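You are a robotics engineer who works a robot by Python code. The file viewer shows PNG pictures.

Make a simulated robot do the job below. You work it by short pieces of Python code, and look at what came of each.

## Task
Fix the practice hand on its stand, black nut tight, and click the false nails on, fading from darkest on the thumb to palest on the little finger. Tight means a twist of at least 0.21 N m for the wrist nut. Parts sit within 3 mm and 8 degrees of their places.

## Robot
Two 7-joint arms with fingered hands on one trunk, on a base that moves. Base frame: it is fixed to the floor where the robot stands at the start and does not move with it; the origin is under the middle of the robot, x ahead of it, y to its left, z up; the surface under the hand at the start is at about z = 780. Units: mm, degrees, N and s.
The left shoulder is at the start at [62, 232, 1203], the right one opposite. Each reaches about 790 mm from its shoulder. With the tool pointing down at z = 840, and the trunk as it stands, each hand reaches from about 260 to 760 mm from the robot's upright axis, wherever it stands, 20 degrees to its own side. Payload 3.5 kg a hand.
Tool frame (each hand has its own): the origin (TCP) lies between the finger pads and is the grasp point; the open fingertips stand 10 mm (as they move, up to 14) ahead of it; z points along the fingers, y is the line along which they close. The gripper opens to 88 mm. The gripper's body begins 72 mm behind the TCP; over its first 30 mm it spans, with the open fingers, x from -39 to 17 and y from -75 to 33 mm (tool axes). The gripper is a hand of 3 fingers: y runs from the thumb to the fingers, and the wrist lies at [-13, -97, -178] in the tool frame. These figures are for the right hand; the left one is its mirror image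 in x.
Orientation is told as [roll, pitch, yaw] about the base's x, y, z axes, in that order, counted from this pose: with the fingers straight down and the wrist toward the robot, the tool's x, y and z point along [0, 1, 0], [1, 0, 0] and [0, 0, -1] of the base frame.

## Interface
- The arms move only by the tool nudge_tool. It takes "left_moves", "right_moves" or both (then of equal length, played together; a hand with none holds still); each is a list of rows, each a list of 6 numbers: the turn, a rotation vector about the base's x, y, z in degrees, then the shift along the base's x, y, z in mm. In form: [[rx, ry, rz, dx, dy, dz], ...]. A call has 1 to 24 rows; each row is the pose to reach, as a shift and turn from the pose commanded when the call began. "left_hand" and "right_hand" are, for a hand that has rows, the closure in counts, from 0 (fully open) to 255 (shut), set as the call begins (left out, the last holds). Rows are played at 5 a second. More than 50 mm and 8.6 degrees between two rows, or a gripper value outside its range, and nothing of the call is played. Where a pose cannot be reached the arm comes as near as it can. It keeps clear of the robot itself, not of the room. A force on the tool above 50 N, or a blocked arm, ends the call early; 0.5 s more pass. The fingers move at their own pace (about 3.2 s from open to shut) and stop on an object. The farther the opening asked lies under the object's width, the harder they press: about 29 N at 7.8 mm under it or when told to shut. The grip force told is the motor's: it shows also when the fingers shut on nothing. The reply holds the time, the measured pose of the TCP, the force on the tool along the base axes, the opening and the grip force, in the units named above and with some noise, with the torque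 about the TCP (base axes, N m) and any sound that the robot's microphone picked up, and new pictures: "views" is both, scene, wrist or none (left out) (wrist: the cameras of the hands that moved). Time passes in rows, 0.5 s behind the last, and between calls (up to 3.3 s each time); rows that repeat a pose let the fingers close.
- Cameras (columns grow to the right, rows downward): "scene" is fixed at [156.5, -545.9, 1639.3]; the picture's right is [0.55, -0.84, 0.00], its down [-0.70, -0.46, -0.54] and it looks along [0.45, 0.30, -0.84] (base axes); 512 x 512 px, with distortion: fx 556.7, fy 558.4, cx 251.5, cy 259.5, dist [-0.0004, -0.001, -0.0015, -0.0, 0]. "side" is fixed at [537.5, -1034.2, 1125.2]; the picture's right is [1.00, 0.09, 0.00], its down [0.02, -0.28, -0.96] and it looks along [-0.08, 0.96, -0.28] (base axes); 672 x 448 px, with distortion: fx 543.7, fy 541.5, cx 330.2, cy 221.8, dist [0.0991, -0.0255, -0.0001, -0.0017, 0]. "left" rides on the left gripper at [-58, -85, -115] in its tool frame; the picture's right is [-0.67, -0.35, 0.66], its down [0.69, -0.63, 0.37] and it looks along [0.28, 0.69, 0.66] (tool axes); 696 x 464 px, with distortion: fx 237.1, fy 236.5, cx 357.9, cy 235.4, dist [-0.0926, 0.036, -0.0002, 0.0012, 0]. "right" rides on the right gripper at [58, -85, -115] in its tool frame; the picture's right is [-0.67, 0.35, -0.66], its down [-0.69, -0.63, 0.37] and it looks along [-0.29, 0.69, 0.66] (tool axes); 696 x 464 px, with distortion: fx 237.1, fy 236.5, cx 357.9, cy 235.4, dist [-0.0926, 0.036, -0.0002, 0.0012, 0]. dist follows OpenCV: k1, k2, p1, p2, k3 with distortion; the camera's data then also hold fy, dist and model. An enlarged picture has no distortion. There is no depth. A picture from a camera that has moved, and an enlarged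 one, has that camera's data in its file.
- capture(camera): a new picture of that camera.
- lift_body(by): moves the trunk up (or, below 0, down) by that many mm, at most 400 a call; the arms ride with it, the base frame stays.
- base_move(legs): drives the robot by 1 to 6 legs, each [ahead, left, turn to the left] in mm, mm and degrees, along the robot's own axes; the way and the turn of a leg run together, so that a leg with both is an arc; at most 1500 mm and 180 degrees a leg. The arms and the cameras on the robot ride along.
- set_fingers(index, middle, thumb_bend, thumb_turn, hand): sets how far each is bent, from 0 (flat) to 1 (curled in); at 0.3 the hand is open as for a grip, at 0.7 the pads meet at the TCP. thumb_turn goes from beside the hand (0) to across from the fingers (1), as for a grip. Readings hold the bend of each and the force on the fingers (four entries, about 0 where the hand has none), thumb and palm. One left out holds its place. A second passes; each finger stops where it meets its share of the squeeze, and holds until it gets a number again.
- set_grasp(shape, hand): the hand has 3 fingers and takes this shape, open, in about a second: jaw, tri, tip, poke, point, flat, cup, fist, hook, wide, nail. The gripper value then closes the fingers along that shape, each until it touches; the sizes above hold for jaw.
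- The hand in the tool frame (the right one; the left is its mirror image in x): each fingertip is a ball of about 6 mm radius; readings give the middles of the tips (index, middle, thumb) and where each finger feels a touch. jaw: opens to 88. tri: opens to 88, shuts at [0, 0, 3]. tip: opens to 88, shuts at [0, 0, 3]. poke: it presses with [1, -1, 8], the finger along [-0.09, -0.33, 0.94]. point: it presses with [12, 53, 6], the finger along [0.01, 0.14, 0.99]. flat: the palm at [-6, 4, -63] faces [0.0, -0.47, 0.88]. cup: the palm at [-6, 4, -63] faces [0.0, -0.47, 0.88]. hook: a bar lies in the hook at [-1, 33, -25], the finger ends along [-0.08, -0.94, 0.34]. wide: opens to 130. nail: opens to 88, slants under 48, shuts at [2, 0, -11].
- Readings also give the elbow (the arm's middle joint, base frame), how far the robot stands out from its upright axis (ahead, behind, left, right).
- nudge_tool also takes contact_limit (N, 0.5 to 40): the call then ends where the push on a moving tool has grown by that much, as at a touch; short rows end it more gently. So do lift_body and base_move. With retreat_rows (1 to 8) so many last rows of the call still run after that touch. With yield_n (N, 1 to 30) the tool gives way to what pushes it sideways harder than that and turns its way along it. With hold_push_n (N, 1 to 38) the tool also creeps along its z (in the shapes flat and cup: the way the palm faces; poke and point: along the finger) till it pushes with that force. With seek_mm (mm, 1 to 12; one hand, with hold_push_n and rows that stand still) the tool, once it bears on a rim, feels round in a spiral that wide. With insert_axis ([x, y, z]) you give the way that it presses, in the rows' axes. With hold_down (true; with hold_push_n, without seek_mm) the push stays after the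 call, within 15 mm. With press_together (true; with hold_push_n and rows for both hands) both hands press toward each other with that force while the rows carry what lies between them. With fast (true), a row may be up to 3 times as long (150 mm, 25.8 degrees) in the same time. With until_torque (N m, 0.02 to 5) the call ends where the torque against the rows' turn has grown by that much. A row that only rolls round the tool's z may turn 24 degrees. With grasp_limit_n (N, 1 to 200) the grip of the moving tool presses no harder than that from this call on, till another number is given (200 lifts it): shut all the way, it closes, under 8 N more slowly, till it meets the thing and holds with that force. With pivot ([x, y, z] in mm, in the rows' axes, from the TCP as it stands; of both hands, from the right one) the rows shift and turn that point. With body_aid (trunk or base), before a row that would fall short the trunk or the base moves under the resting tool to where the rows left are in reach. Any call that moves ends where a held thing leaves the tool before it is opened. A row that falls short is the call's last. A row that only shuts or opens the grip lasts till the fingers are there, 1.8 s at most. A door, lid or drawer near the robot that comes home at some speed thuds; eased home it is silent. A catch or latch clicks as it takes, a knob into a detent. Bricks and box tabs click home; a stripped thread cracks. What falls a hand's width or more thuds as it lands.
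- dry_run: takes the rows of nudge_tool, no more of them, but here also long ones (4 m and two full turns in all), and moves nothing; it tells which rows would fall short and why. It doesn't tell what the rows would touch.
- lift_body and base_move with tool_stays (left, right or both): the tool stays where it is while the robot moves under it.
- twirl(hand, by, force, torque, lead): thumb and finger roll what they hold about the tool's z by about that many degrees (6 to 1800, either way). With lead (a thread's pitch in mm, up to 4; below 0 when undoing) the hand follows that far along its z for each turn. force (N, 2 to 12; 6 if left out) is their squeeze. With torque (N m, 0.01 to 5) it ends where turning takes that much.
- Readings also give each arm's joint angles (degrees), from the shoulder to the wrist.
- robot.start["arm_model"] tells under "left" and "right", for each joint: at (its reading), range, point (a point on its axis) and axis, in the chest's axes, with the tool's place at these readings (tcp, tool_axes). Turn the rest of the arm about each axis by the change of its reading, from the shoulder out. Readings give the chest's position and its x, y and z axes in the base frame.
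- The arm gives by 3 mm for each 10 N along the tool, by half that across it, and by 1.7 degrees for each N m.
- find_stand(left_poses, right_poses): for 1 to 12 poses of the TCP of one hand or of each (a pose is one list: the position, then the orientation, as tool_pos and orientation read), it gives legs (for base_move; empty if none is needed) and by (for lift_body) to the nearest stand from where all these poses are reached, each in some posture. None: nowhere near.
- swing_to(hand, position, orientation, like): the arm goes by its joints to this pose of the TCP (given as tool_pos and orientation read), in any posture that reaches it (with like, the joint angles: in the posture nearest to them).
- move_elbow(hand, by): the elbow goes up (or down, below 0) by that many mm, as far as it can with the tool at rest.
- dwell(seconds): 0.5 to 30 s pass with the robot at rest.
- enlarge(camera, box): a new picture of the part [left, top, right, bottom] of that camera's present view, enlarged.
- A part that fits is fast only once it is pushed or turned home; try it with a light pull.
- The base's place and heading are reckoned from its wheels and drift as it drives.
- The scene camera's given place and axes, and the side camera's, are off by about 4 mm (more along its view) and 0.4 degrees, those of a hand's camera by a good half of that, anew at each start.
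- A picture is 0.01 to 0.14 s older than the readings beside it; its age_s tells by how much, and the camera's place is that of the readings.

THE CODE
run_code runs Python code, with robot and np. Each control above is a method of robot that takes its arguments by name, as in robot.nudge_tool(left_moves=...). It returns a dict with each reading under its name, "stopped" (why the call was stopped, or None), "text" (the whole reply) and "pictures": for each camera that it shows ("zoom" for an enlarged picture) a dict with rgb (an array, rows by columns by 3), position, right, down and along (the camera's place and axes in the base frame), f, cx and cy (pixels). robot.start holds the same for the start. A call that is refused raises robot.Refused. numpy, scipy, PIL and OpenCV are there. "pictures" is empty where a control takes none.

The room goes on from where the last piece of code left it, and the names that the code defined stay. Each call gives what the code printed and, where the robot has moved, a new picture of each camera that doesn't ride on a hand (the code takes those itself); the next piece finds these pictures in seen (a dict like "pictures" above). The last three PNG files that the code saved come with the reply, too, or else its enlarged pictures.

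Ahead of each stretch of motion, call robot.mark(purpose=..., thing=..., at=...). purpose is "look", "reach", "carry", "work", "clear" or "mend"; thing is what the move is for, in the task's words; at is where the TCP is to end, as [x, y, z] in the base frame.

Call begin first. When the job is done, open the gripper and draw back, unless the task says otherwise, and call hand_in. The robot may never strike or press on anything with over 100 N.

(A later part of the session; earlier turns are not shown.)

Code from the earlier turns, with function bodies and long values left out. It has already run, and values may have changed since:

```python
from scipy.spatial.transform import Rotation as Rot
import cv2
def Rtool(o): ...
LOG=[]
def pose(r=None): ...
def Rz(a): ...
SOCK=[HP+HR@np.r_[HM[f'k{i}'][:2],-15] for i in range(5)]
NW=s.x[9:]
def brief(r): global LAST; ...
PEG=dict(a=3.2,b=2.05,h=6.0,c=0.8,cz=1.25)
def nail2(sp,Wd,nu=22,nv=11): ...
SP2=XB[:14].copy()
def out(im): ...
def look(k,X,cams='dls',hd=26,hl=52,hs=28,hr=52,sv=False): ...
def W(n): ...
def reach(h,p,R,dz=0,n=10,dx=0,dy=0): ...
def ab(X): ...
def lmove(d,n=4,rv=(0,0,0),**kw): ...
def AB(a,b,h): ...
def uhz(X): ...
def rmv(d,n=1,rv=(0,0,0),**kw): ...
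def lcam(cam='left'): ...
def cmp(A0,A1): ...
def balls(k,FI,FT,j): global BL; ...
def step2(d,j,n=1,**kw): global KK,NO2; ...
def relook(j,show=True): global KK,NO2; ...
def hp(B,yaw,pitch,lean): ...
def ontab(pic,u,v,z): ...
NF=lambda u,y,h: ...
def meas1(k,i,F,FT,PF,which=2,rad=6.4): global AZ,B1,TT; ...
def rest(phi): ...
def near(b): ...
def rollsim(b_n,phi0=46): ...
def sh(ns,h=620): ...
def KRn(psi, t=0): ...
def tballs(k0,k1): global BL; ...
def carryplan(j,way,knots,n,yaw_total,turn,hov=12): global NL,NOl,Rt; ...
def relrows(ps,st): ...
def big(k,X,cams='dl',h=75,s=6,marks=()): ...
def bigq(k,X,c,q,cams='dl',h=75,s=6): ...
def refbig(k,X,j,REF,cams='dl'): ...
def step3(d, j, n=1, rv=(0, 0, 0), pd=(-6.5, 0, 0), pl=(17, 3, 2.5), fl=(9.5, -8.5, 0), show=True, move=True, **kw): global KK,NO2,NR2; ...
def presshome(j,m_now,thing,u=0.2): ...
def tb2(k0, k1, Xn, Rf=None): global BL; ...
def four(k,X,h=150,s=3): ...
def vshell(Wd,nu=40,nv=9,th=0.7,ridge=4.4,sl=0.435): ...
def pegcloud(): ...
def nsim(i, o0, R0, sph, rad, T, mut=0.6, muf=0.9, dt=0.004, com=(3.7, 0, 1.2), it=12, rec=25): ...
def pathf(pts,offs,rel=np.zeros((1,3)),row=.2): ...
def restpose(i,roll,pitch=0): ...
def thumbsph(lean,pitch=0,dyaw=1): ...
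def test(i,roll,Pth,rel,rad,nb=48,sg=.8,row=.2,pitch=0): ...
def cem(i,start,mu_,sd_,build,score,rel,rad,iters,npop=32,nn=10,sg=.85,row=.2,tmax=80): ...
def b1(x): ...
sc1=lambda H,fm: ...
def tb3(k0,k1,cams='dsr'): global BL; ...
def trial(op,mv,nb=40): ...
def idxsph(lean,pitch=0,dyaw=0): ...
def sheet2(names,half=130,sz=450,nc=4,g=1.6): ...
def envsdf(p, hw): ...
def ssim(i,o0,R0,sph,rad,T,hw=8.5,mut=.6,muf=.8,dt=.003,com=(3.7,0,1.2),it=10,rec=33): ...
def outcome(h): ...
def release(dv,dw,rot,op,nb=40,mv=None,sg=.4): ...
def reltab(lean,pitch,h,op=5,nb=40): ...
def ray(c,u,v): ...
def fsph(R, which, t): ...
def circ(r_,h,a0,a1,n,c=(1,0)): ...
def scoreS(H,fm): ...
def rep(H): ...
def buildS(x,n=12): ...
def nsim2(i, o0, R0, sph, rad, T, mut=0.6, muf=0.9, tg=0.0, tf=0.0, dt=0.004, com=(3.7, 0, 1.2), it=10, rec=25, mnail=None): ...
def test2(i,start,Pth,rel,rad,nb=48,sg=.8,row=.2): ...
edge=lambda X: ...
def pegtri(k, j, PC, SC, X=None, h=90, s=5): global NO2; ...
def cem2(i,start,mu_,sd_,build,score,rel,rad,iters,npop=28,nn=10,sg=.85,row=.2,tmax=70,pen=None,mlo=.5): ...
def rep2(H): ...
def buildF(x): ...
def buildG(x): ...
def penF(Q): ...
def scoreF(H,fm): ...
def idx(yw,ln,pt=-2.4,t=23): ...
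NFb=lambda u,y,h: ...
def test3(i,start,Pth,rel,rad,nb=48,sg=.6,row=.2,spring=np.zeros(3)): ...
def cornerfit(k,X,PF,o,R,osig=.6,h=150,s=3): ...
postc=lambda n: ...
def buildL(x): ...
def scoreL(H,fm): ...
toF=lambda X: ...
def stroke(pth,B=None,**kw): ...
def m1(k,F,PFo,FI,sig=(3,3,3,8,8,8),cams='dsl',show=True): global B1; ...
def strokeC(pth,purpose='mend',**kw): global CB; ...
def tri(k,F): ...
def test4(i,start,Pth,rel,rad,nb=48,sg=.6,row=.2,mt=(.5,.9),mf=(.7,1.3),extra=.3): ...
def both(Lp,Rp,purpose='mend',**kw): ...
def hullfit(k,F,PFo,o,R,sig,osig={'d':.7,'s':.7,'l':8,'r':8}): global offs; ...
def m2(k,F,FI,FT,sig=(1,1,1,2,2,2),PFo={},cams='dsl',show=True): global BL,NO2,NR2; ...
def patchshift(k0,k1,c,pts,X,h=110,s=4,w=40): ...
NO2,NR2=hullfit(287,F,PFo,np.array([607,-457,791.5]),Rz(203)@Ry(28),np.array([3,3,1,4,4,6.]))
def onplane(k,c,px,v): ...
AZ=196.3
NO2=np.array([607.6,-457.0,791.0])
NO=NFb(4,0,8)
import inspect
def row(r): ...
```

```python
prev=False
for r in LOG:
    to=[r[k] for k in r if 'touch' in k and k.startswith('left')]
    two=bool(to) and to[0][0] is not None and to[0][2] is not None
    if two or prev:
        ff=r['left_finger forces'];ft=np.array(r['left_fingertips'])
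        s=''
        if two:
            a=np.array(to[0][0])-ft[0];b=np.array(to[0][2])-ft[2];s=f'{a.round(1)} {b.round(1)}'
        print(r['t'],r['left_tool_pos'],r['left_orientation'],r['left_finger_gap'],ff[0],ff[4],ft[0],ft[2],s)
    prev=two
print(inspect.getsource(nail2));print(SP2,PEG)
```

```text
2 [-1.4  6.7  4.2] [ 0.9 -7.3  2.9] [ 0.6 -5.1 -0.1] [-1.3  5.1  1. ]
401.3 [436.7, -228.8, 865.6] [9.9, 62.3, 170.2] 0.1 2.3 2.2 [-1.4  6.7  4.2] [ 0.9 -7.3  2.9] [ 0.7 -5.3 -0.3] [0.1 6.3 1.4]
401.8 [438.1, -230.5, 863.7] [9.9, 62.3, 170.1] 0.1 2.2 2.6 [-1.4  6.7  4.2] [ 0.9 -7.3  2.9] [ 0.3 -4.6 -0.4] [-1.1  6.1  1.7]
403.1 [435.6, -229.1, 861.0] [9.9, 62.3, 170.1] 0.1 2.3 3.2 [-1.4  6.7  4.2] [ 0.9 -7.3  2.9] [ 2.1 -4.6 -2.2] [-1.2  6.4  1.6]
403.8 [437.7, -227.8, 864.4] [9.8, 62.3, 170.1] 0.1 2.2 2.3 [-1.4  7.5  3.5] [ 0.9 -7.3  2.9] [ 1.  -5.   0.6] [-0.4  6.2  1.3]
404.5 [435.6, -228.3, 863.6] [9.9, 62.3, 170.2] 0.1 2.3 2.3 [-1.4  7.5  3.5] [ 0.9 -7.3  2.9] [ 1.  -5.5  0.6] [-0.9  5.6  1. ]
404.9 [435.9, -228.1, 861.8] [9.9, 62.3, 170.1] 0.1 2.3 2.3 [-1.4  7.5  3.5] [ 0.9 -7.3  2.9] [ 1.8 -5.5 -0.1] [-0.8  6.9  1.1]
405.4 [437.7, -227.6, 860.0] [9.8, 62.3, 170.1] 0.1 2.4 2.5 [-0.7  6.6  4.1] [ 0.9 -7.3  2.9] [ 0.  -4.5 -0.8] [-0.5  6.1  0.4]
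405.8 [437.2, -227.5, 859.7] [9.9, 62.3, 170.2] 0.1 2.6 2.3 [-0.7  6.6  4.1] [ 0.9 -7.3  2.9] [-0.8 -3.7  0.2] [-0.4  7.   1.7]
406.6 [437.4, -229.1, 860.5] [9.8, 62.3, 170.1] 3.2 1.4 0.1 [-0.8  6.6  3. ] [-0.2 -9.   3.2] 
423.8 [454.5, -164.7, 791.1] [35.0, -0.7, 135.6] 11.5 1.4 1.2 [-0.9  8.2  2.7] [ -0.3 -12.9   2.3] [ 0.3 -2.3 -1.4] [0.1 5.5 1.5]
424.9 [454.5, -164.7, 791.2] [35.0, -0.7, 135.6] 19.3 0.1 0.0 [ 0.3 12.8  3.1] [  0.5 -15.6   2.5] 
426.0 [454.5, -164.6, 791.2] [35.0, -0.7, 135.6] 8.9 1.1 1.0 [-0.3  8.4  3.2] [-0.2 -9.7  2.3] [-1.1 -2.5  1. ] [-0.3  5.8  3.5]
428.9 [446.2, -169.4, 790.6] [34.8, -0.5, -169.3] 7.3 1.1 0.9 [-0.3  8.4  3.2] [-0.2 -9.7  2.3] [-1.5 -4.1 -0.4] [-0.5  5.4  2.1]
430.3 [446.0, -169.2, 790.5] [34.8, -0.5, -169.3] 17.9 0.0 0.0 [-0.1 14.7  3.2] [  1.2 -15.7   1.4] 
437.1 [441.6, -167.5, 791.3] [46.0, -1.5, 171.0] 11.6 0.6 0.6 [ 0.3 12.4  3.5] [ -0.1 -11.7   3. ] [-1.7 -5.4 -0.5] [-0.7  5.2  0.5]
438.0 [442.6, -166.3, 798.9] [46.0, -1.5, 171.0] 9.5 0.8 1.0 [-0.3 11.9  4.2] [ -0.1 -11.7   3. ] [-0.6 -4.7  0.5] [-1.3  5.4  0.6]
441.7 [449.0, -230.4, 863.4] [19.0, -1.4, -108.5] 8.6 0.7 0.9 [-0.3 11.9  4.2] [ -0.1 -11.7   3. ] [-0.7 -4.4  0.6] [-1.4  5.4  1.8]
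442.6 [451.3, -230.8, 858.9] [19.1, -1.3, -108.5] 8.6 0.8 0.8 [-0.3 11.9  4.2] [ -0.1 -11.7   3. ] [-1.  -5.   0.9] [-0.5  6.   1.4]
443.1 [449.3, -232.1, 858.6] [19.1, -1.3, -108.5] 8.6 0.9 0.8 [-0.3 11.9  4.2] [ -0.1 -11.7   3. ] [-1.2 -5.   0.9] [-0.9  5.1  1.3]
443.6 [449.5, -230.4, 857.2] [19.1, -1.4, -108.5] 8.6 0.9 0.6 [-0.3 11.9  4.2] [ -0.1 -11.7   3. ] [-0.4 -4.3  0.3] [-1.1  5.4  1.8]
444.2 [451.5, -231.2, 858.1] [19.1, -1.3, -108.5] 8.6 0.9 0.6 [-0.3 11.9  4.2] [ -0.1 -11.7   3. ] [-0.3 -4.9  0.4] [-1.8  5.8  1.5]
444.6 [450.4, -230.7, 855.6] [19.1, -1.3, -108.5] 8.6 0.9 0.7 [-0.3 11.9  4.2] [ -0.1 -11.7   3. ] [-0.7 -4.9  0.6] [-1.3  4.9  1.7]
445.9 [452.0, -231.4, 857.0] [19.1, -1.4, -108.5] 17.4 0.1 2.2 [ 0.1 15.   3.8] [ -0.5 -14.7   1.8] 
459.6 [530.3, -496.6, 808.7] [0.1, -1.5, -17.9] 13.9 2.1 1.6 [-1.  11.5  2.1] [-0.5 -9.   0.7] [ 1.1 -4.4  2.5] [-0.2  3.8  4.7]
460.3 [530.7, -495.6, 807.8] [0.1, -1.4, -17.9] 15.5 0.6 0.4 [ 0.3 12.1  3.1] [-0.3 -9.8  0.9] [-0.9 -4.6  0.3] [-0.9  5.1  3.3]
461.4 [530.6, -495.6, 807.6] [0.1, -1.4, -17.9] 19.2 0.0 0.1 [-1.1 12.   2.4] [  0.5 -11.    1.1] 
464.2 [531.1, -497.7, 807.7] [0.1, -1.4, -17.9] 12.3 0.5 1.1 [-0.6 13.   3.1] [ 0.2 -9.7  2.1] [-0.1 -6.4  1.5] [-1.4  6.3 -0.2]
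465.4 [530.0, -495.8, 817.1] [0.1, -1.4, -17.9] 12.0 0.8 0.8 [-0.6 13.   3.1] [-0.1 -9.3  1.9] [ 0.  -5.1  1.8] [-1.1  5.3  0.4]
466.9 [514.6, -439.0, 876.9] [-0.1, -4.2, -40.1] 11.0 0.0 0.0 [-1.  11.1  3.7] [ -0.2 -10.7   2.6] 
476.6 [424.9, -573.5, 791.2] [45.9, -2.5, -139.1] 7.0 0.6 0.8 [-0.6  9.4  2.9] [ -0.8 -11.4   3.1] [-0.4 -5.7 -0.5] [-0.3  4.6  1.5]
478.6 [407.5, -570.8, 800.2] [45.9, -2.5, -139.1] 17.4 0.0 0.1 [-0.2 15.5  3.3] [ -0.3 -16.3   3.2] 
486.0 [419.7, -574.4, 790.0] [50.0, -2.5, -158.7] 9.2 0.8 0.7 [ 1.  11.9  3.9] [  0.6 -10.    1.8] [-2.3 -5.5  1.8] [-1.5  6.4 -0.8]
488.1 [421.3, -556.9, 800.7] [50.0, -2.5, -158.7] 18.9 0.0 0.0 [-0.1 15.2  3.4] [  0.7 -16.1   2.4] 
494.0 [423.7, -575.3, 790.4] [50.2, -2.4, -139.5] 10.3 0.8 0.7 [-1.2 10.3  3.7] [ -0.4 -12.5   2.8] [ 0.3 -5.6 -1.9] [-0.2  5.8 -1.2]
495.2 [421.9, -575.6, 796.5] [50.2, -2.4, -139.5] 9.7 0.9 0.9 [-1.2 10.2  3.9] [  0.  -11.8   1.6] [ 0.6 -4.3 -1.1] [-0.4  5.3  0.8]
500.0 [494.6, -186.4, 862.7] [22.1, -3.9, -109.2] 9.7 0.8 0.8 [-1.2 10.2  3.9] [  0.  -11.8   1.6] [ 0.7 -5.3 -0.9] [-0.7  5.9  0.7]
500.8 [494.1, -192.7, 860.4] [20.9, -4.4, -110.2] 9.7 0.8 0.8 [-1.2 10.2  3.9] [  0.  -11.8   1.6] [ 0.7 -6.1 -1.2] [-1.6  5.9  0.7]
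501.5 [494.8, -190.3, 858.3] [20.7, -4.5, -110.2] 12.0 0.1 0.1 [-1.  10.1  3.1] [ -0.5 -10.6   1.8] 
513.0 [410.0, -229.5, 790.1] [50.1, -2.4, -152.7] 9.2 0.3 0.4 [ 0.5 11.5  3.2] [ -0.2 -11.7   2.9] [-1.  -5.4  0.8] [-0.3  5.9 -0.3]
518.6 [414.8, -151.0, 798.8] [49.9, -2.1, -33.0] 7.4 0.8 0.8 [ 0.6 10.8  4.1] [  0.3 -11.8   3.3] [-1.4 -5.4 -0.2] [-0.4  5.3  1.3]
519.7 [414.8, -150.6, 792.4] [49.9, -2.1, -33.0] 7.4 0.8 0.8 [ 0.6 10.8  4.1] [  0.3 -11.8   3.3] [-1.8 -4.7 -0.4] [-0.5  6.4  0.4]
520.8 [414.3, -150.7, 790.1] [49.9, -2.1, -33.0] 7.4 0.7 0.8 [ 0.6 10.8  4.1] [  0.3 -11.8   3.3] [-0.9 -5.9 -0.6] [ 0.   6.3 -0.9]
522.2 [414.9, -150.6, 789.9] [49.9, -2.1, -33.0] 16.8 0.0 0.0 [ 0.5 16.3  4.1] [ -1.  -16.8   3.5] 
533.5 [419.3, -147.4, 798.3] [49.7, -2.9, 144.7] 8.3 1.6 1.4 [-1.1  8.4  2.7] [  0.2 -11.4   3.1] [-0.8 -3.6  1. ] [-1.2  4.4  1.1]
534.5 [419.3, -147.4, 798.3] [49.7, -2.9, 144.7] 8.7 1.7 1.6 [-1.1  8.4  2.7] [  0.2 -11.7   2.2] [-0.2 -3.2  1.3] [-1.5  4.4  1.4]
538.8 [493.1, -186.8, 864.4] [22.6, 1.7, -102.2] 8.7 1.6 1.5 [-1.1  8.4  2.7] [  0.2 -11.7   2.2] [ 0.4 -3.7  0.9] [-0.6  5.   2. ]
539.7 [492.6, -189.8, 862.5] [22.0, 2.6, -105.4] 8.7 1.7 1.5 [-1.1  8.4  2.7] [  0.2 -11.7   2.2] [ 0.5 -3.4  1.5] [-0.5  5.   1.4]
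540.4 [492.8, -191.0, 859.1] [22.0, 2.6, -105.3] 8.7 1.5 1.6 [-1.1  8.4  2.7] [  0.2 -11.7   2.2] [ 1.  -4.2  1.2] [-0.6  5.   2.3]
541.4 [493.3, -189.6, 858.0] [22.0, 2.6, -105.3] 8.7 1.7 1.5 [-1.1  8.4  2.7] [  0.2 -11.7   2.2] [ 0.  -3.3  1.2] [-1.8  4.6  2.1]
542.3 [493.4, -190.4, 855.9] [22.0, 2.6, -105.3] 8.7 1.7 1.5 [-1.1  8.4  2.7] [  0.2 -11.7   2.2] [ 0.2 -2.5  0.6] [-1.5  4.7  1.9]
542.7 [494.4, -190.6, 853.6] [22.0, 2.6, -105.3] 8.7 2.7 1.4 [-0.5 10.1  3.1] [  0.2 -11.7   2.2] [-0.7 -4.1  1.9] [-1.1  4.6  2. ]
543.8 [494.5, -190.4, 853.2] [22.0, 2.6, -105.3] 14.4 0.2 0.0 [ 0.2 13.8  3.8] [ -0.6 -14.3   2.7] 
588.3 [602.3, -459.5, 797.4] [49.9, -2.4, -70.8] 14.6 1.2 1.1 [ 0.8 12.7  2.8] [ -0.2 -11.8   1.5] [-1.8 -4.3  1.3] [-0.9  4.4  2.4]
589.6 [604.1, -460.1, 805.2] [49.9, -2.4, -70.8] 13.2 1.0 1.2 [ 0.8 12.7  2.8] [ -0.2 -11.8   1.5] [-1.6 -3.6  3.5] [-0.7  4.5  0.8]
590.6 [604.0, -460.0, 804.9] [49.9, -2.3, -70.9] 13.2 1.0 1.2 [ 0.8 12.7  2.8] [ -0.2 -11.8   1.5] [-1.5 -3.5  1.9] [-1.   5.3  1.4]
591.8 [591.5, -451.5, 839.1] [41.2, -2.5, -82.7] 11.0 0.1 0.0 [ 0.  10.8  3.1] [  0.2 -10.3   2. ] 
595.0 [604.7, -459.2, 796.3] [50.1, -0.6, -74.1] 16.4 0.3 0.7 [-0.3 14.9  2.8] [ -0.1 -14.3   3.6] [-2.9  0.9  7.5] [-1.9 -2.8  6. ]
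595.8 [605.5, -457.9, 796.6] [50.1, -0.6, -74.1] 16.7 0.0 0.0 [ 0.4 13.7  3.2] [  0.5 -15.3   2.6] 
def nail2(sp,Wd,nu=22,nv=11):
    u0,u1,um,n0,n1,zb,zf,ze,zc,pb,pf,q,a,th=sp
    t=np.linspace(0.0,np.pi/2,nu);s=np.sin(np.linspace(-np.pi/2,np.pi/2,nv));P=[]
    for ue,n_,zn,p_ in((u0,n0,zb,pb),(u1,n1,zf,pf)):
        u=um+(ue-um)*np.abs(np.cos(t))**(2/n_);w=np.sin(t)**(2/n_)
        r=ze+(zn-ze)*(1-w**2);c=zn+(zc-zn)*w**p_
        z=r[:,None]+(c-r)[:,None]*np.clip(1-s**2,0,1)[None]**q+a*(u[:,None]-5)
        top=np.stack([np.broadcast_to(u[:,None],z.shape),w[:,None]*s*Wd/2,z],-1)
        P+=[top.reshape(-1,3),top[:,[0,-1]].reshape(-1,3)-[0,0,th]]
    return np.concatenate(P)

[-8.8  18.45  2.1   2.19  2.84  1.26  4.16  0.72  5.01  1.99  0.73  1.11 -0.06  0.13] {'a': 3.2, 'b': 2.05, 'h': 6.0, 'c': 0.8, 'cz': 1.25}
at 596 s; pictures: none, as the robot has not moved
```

```python
F={'s':[(1216,440),(1222,400),(1237,358),(1262,320),(1297,290),(1340,270),(1380,265),(1420,278),(1452,305),(1473,340)],
'd':[(590,342),(620,360),(638,385),(641,410),(630,445),(280,637),(320,649),(360,647)],
'l':[(515,1113),(490,1135),(460,1180),(420,1250),(385,1310),(350,1375),(335,1430),(338,1485),(355,1535),(545,1140),(585,1205),(610,1270),(620,1325),(610,1375),(575,1445),(540,1505)]}
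FI={'d':[(640,486),(672,503),(697,537),(708,570)],'s':[(1545,378),(1580,367),(1620,370)],'l':[(435,1185),(443,1205),(350,1332),(310,1325)]}
FT={'s':[(1190,262),(1212,295),(1224,335),(1222,375)],'l':[(570,1521),(620,1533),(670,1572),(700,1620),(709,1670)]}
print(toF(NO2),Rot.from_matrix(Rz(-AZ)@NR2).as_euler('xyz',degrees=True))
m2(293,F,FI,FT,sig=(.5,.5,.3,1,1,2))
p,R=pose();print('nail axes in tool',(R.T@NR2).round(3))
```

```text
[-0.03 -0.36  5.88] [ 0.76 28.44  0.73]
cost 14.6 {'s293_n': array([2.6, 0.6]), 'd293_n': array([1.8, 0.9]), 'l293_n': array([-14. ,  11.8])}
nail [-0.09 -0.61  5.75] [ 2.27 28.05  2.57] (np.float64(5.79), np.float64(0.49)) (np.float64(6.44), np.float64(0.25))
balls rel (level frame) [[ -0.06  14.55   7.25]
 [  0.35 -14.78   6.85]]
in nail [[  0.14  14.56   0.44]
 [ -0.48 -14.76   0.82]] 
read [[ -2.76  15.19   0.85]
 [ -3.9  -13.79   1.68]] 
in tool [[ -2.06  13.21   4.98]
 [ -2.64 -16.12   4.61]]
nail axes in tool [[-0.93  0.04  0.38]
 [ 0.04  1.   -0.01]
 [-0.38  0.01 -0.93]]
at 596 s; pictures: v513.png
```

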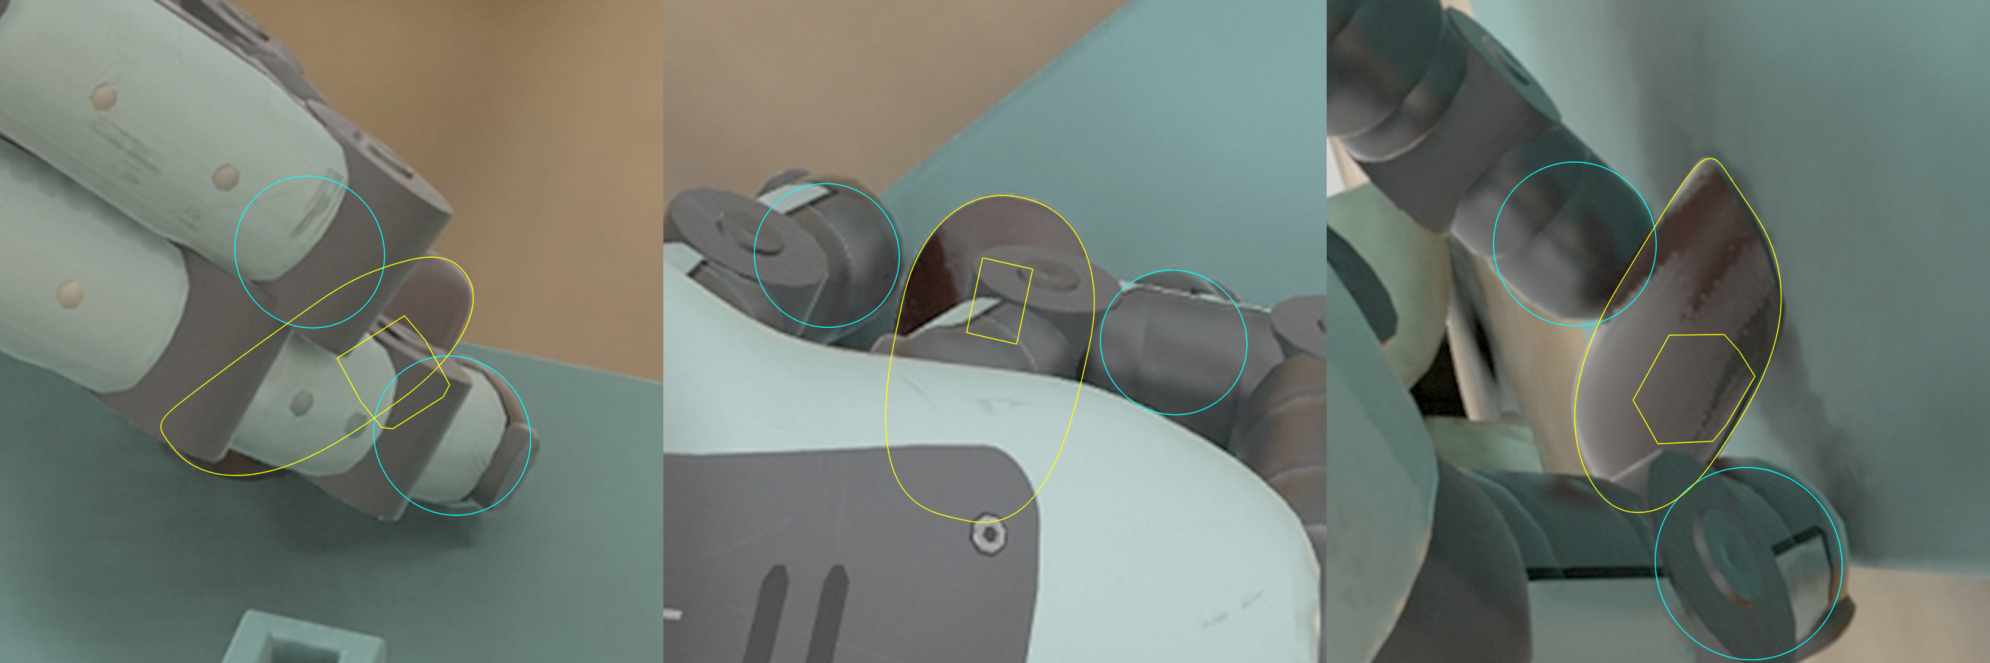

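```python
p,R=pose();robot.mark(purpose='reach',thing='darkest (brown) false nail',at=p.round(1).tolist())
r=robot.nudge_tool(left_moves=[[0]*6],left_hand=217,grasp_limit_n=1.6);brief(r)
def touchn(r):
    to=[r[k] for k in r if 'touch' in k and k.startswith('left')]
    if not to or to[0][0] is None or to[0][2] is None: print('no two touches');return
    a=np.array(to[0][0])-[-.45,0,3.4];b=np.array(to[0][2])-[-.09,0,2.39];nv=np.array([.375,0,-.927]);print('n index',round(a@nv,2),'n thumb',round(b@nv,2),'diff',round((a-b)@nv,2))
touchn(r)
look(294,NO,'dlsr',hd=34);four(294,NO)
```

```text
t: 596.9 | tool_pos: [605.6, -457.6, 798.4] | orientation: [50.1, -0.6, -74.1] | wrist_force: [-0.2, -0.8, 0.7] | mean force: [-0.05, 0.13, -0.19] | ft_torque: [0.0, 0.0, 0.0] | finger_gap: 15.4 | gripper_force: 1.9 | finger forces: [0.4, 0.0, 0.0, 0.0, 0.6, 0.1] | fingertips: [[0.4, 12.7, 3.1], [7.0, -3.6, -41.3], [-0.5, -14.6, 1.9]] | touch: [[-0.5, 7.9, 3.1], -, [-0.4, -7.8, 3.9]] | joint angles: [37.6, 6.4, -45.8, 64.9, -8.0, -45.8, 8.9]
n index 0.26 n thumb -1.52 diff 1.78
at 597 s; pictures: scene, side, v514.png
```

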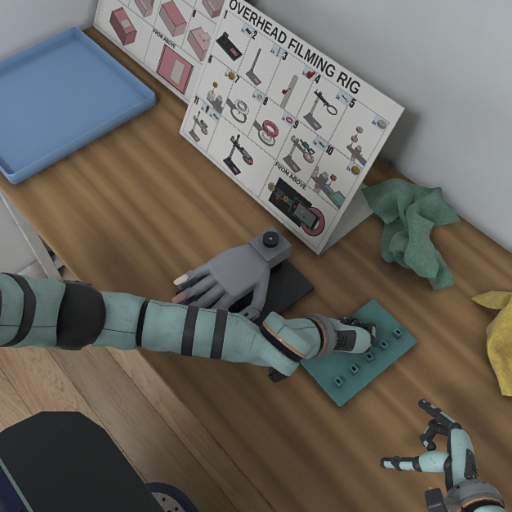

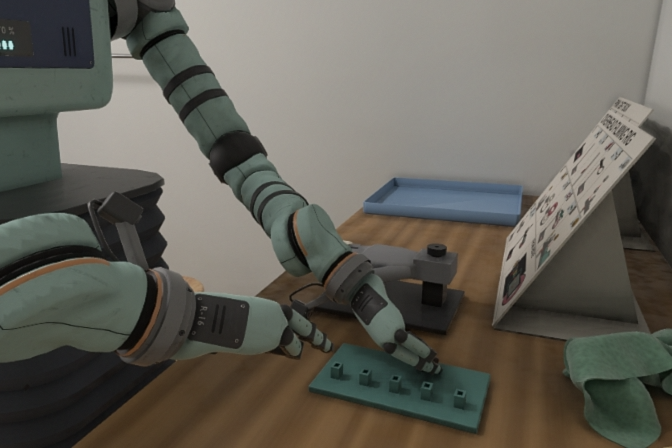

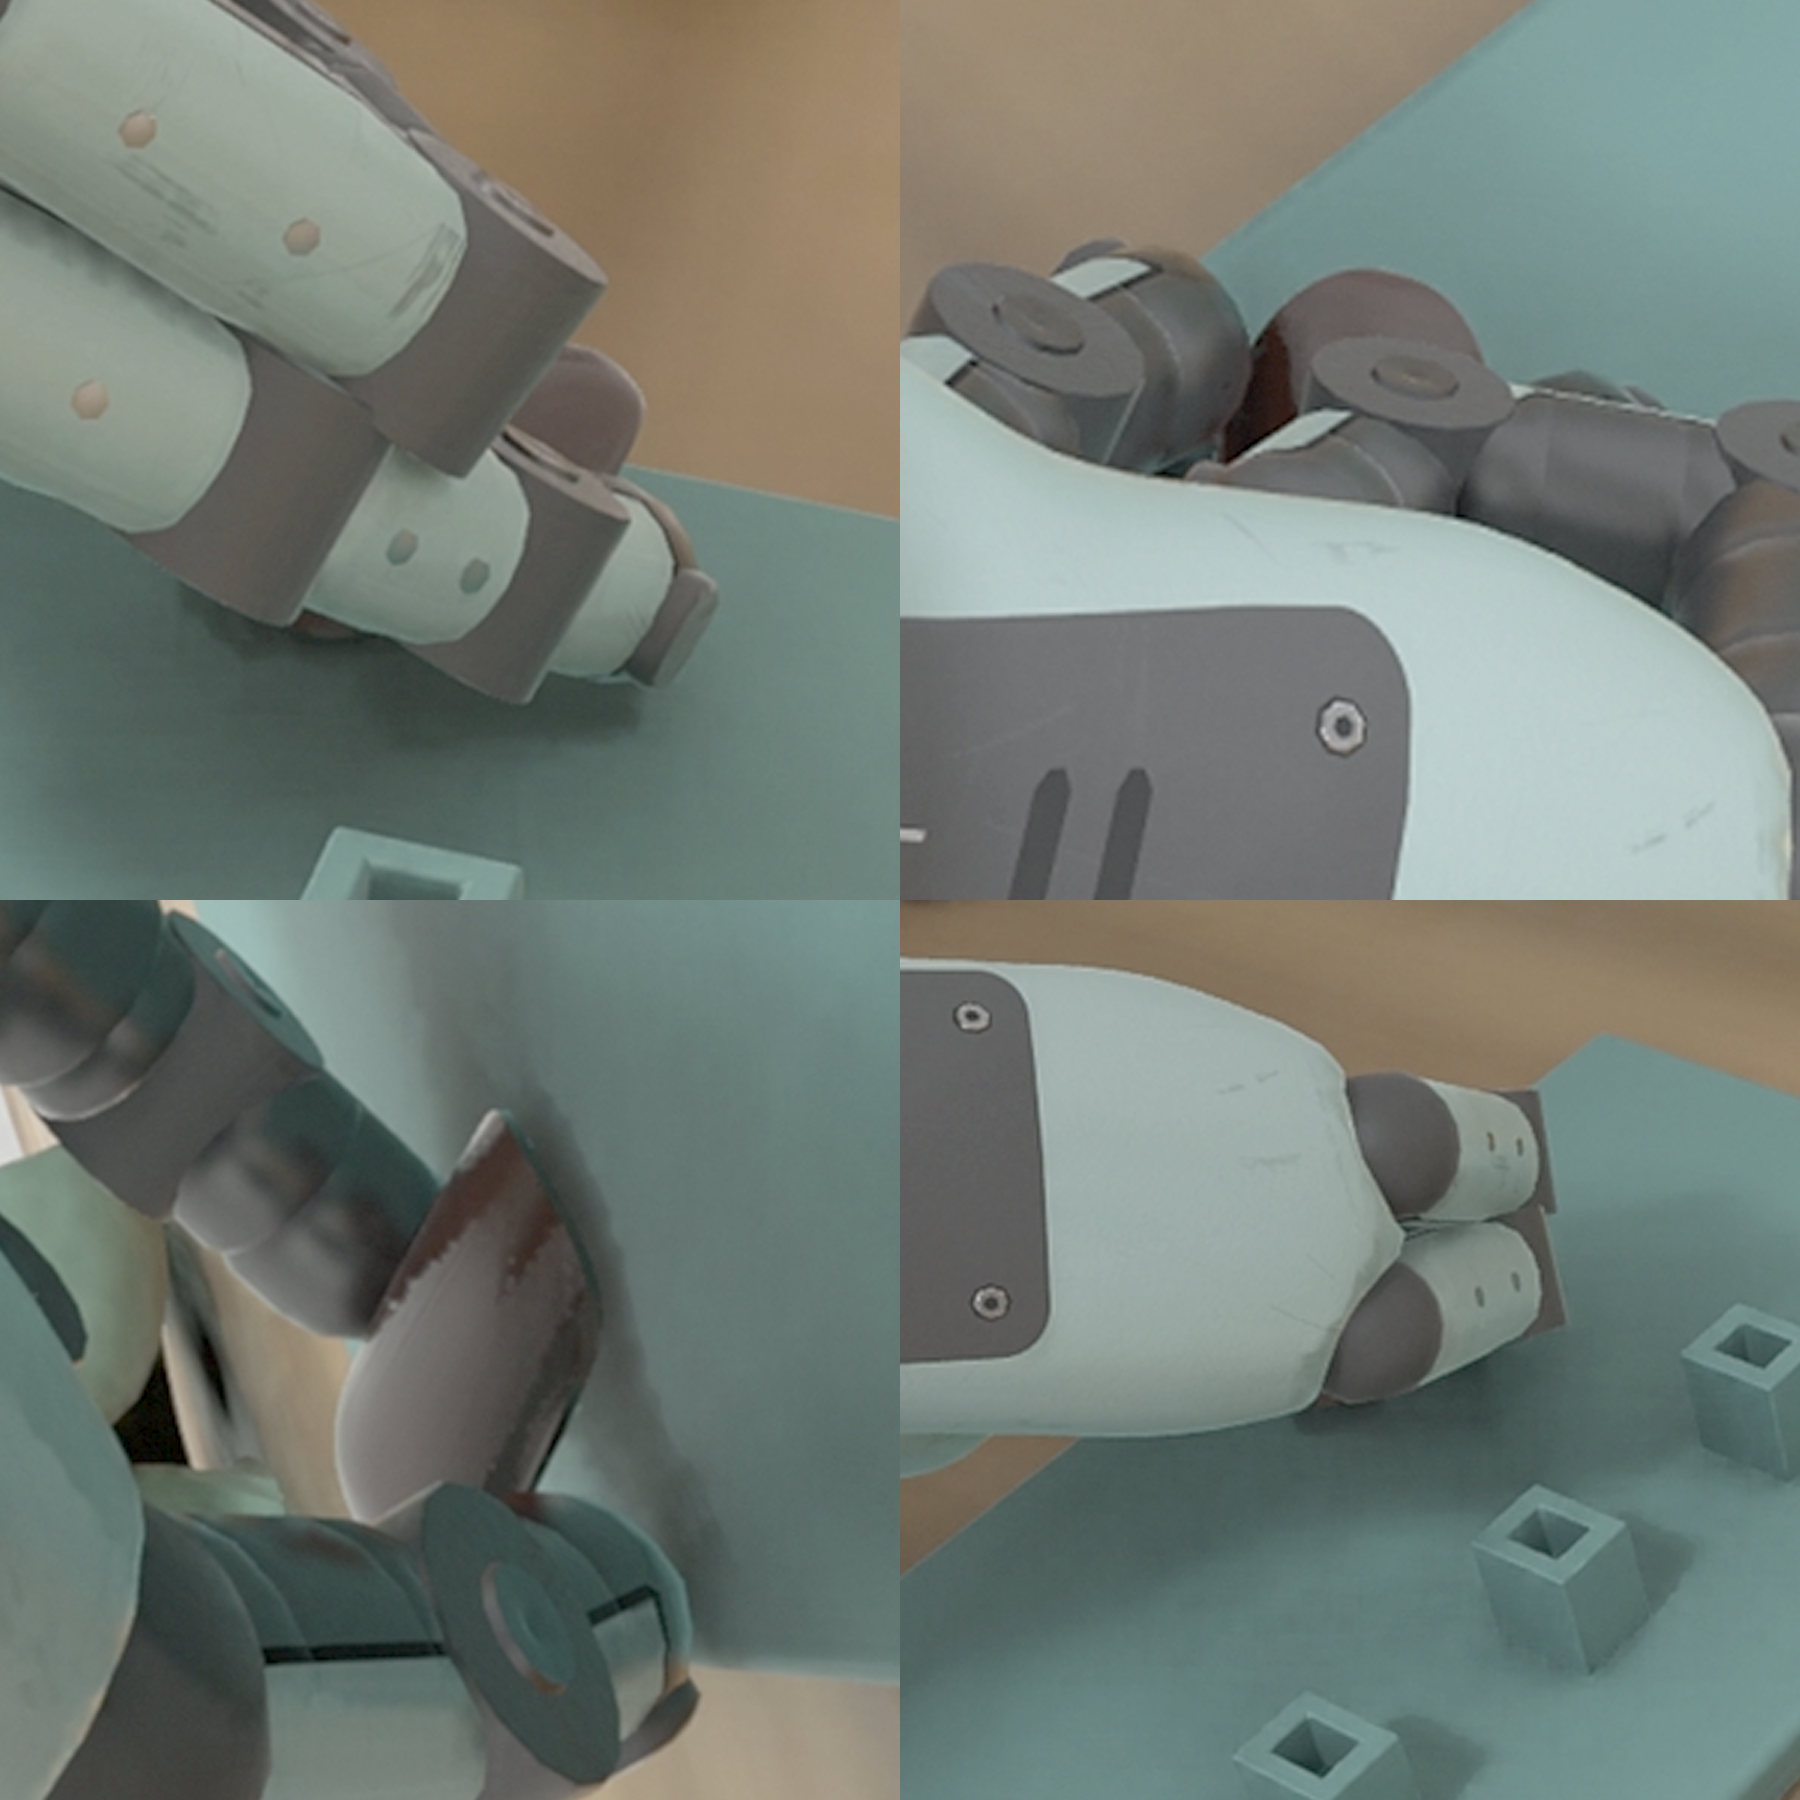

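```python
robot.mark(purpose='carry',thing='darkest (brown) false nail',at=(SOCK[0]+[0,0,12]).round(1).tolist())
r=robot.nudge_tool(left_moves=[[0,0,0,0,0,z] for z in (2,3.5,5,6,7)]);brief(r);touchn(r)
look(295,NO,'dlsr',hd=34);four(295,NO)
```

```text
t: 598.1 | tool_pos: [604.7, -460.6, 804.9] | orientation: [50.0, -0.6, -74.2] | wrist_force: [0.7, 0.6, -0.1] | ft_torque: [0.0, -0.01, -0.02] | finger_gap: 11.1 | gripper_force: 0.6 | finger forces: [1.1, 0.0, 0.0, 0.0, 1.2, 0.0] | fingertips: [[-0.2, 12.9, 4.1], [6.8, -3.2, -42.1], [0.4, -13.3, 2.7]] | touch: [[-1.0, 8.0, 4.4], -, [-1.3, -6.8, 2.9]] | joint angles: [37.5, 6.7, -45.5, 66.6, -6.5, -47.3, 8.1]
n index -1.13 n thumb -0.93 diff -0.21
at 598 s; pictures: scene, side, v515.png
```

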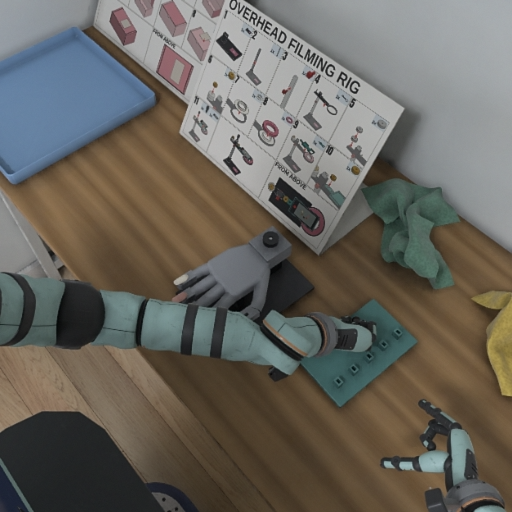

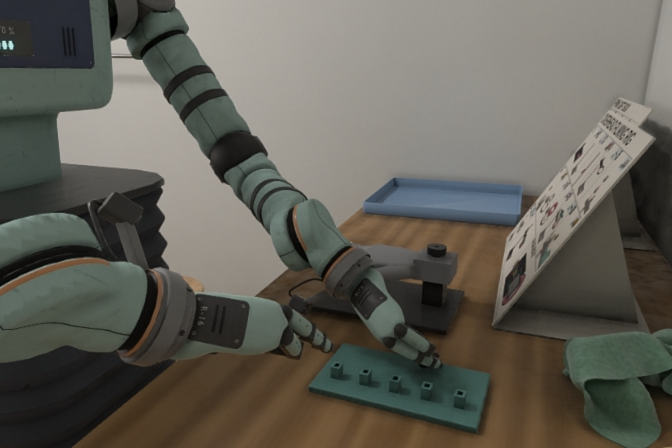

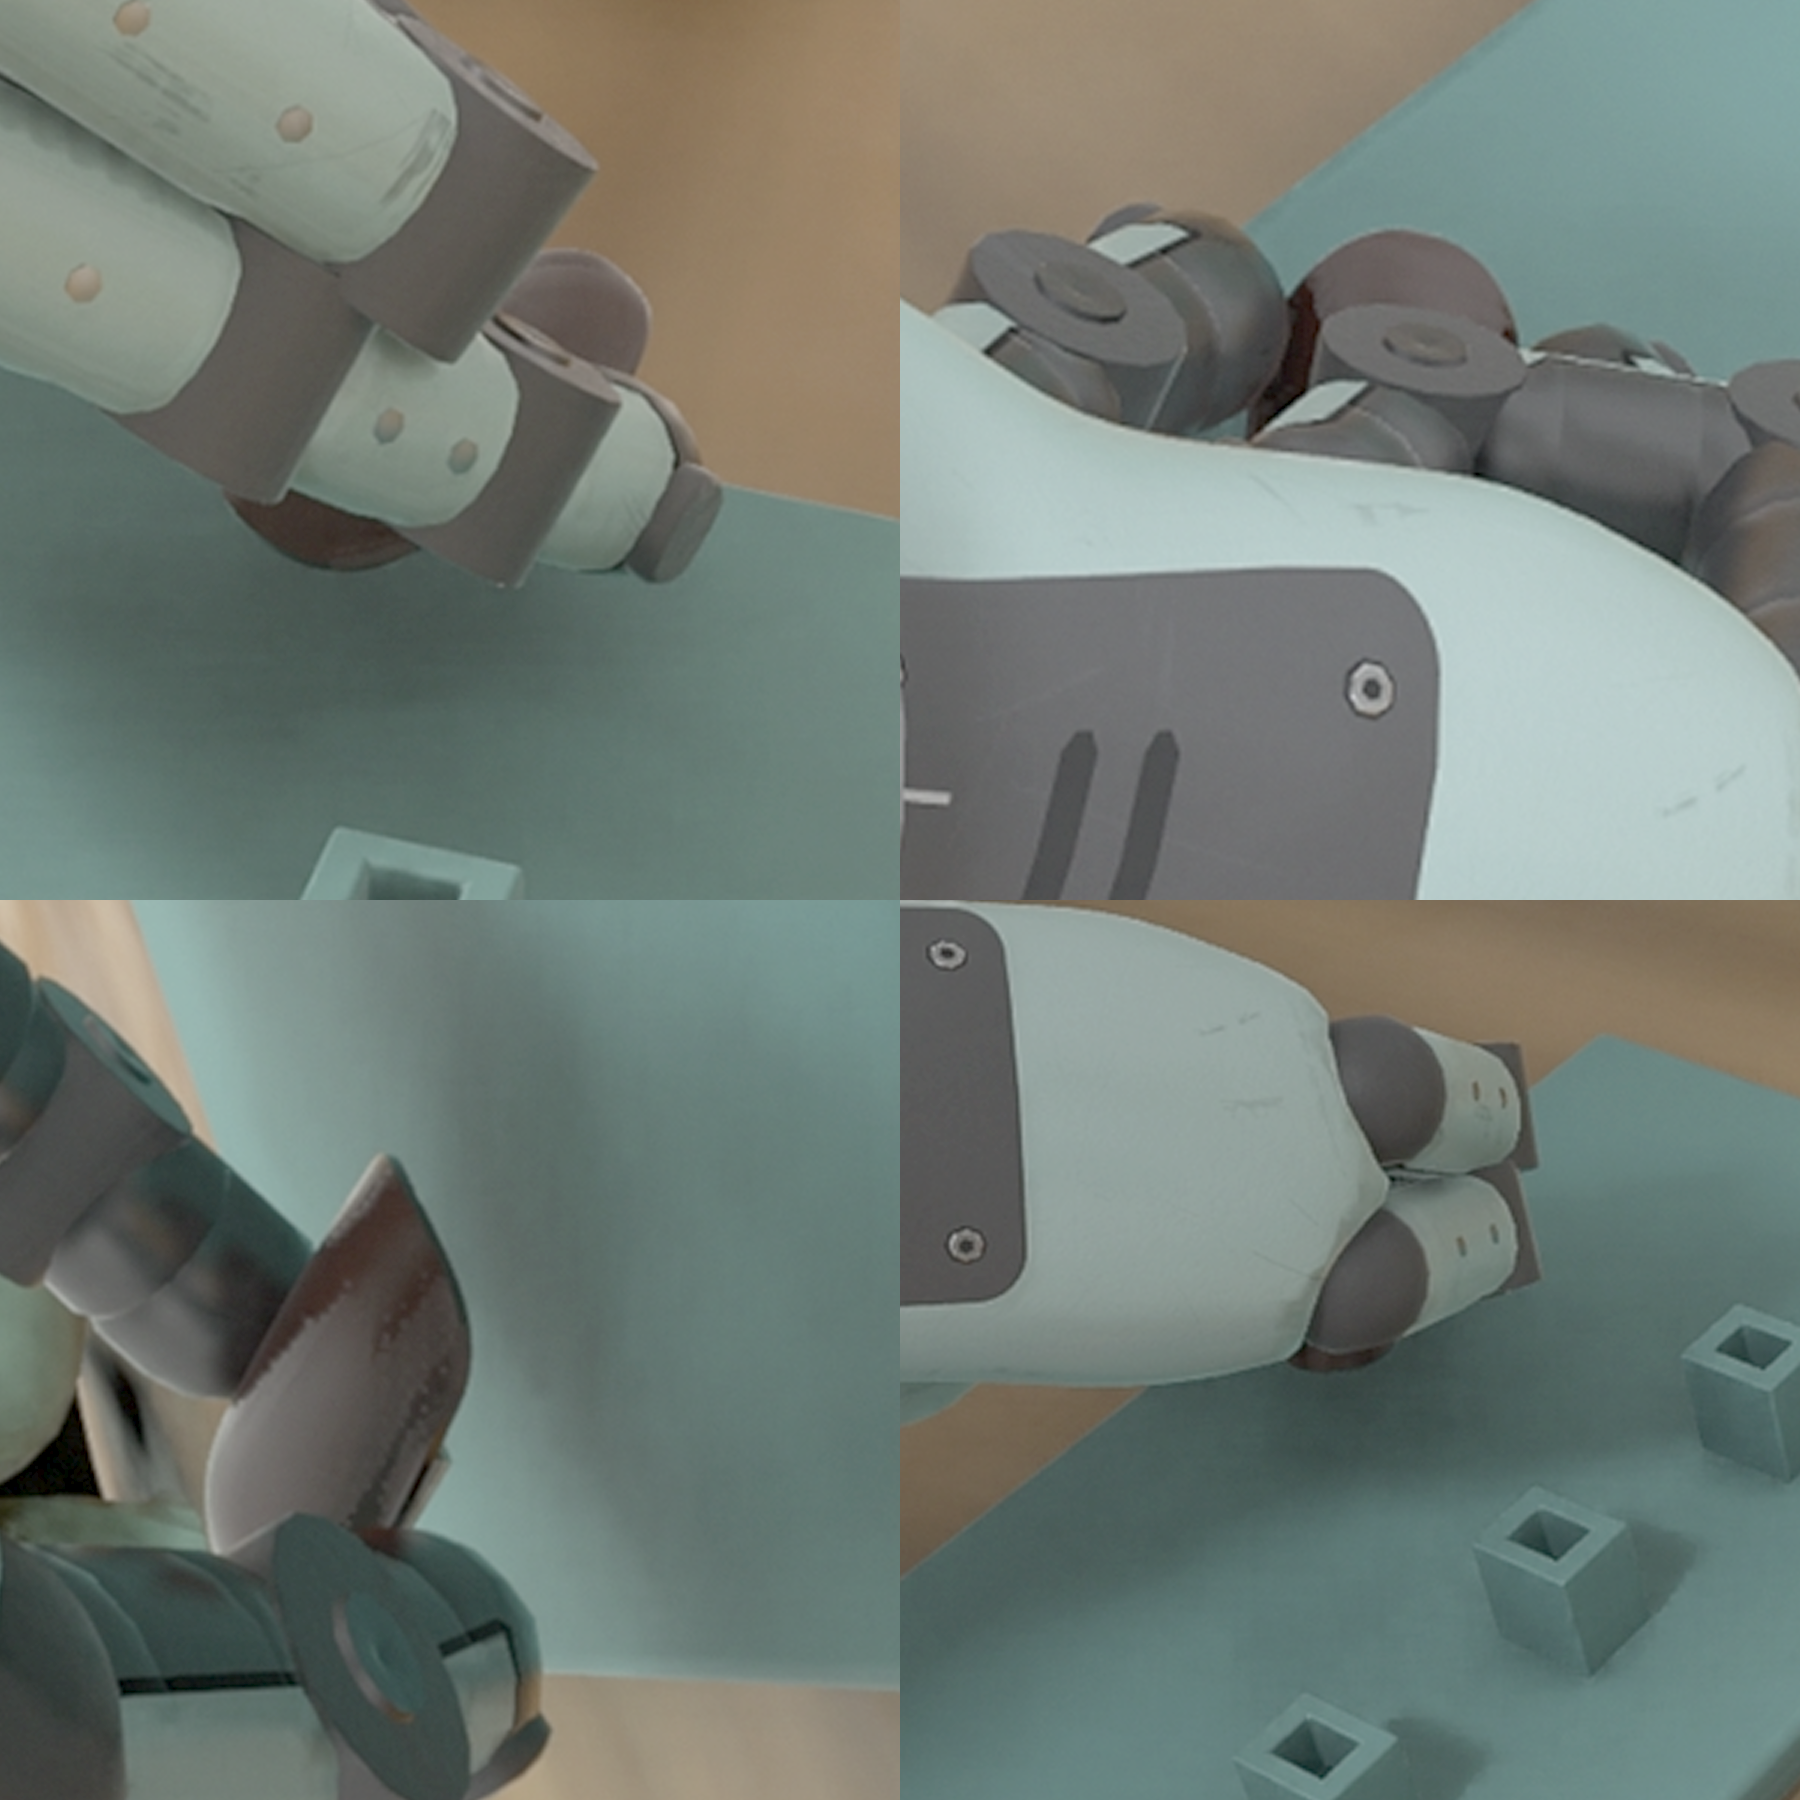

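```python
F={'s':[(1247,420),(1290,292),(1315,262),(1350,240),(1395,230),(1440,238),(1480,262),(1505,298),(1518,338)],
'd':[(550,251),(585,251),(620,270),(643,297),(651,325),(643,360),(230,505),(260,540),(300,563),(345,571),(390,562)],
'l':[(386,1154),(365,1175),(340,1210),(310,1255),(270,1330),(235,1400),(212,1450),(206,1500),(212,1540),(405,1180),(440,1245),(464,1305),(471,1355),(462,1405),(445,1440)],
'r':[(1295,1362),(1325,1371),(1360,1369),(1385,1355)]}
PF_={'l':[(450,1461),(435,1492),(418,1520)]}
FI={'d':[(625,372),(660,392),(688,425),(700,458),(560,567),(600,571)],'s':[(1545,342),(1575,327),(1610,325),(1640,336)],'l':[(300,1237),(230,1399),(190,1392),(150,1372)]}
FT={'s':[(1255,232),(1278,265),(1288,305),(1284,350),(1268,385)],'l':[(400,1529),(450,1540),(500,1578),(532,1625),(542,1680)]}
NO2=NO2+[-1,-2.5,6.5]
m2(295,F,FI,FT,sig=(2,2,2,6,6,6),PFo=PF_)
p,R=pose();print('nail in tool',(R.T@NR2).round(3))
```

```text
cost 18.5 {'s295_n': array([2.6, 0.8]), 'd295_n': array([1.9, 0.7]), 'l295_n': array([-16.6,  21.2]), 'r295_n': array([ -3.9, -22.9])}
nail [ 0.39  0.53 12.2 ] [-1.43 27.82  5.74] (np.float64(5.72), np.float64(1.09)) (np.float64(6.45), np.float64(0.42))
balls rel (level frame) [[  0.41  12.97   8.13]
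 [  0.7  -12.75   7.49]]
in nail [[  0.71  12.8    2.63]
 [ -1.01 -12.77   0.36]] 
read [[ -3.    13.67   2.01]
 [ -5.43 -12.46   1.34]] 
in tool [[ -3.03  12.43   4.54]
 [ -3.67 -13.29   4.4 ]]
nail in tool [[-0.92  0.05  0.38]
 [ 0.09  0.99  0.08]
 [-0.38  0.11 -0.92]]
at 598 s; pictures: v516.png
```

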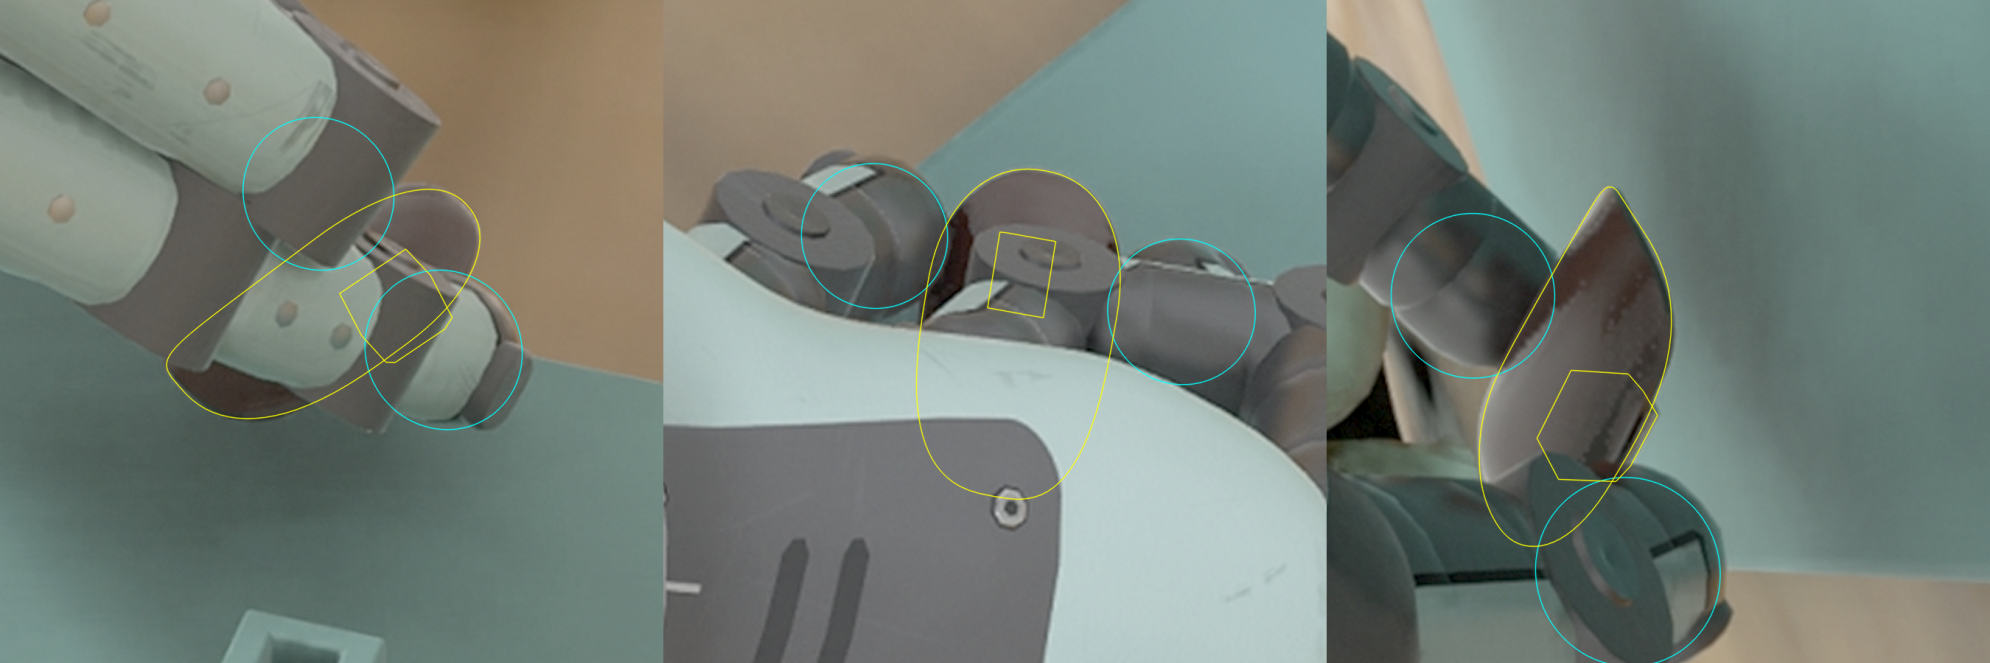

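```python
def toolview(n,ori,S=640,f=2600):
    w=W(n);R=Rtool(ori);cam=np.array([-58,-85,-115.]);a=np.array([-3,0,4.])-cam;a/=np.linalg.norm(a)
    rt=np.array([-0.67,-0.35,0.66]);rt-=a*(rt@a);rt/=np.linalg.norm(rt);dn=np.cross(a,rt)
    V=R@np.c_[rt,dn,a];C=np.array([w['right'],w['down'],w['along']],float)
    K=np.array([[w['f'],0,w['cx']],[0,w['f'],w['cy']],[0,0,1.]]);K2=np.array([[f,0,S/2],[0,f,S/2],[0,0,1.]])
    H=K@C@V@np.linalg.inv(K2);im=cv2.warpPerspective(np.ascontiguousarray(w['rgb']),H,(S,S),flags=cv2.INTER_CUBIC|cv2.WARP_INVERSE_MAP)
    cv2.putText(im,n,(10,30),0,1,(255,255,0),2);return im
ims=[]
for k in range(284,296):
    try: ims.append(toolview(f'l{k}_n',[49.9,-2.4,-70.8] if k<290 else [50.1,-.6,-74.1],S=500,f=2000))
    except Exception as e: print(k,e);ims.append(np.zeros((500,500,3),np.uint8))
out(np.vstack([np.hstack(ims[i:i+4]) for i in (0,4,8)]))
```

```text
285 'l285_n'
288 'l288_n'
at 598 s; pictures: v517.png
```

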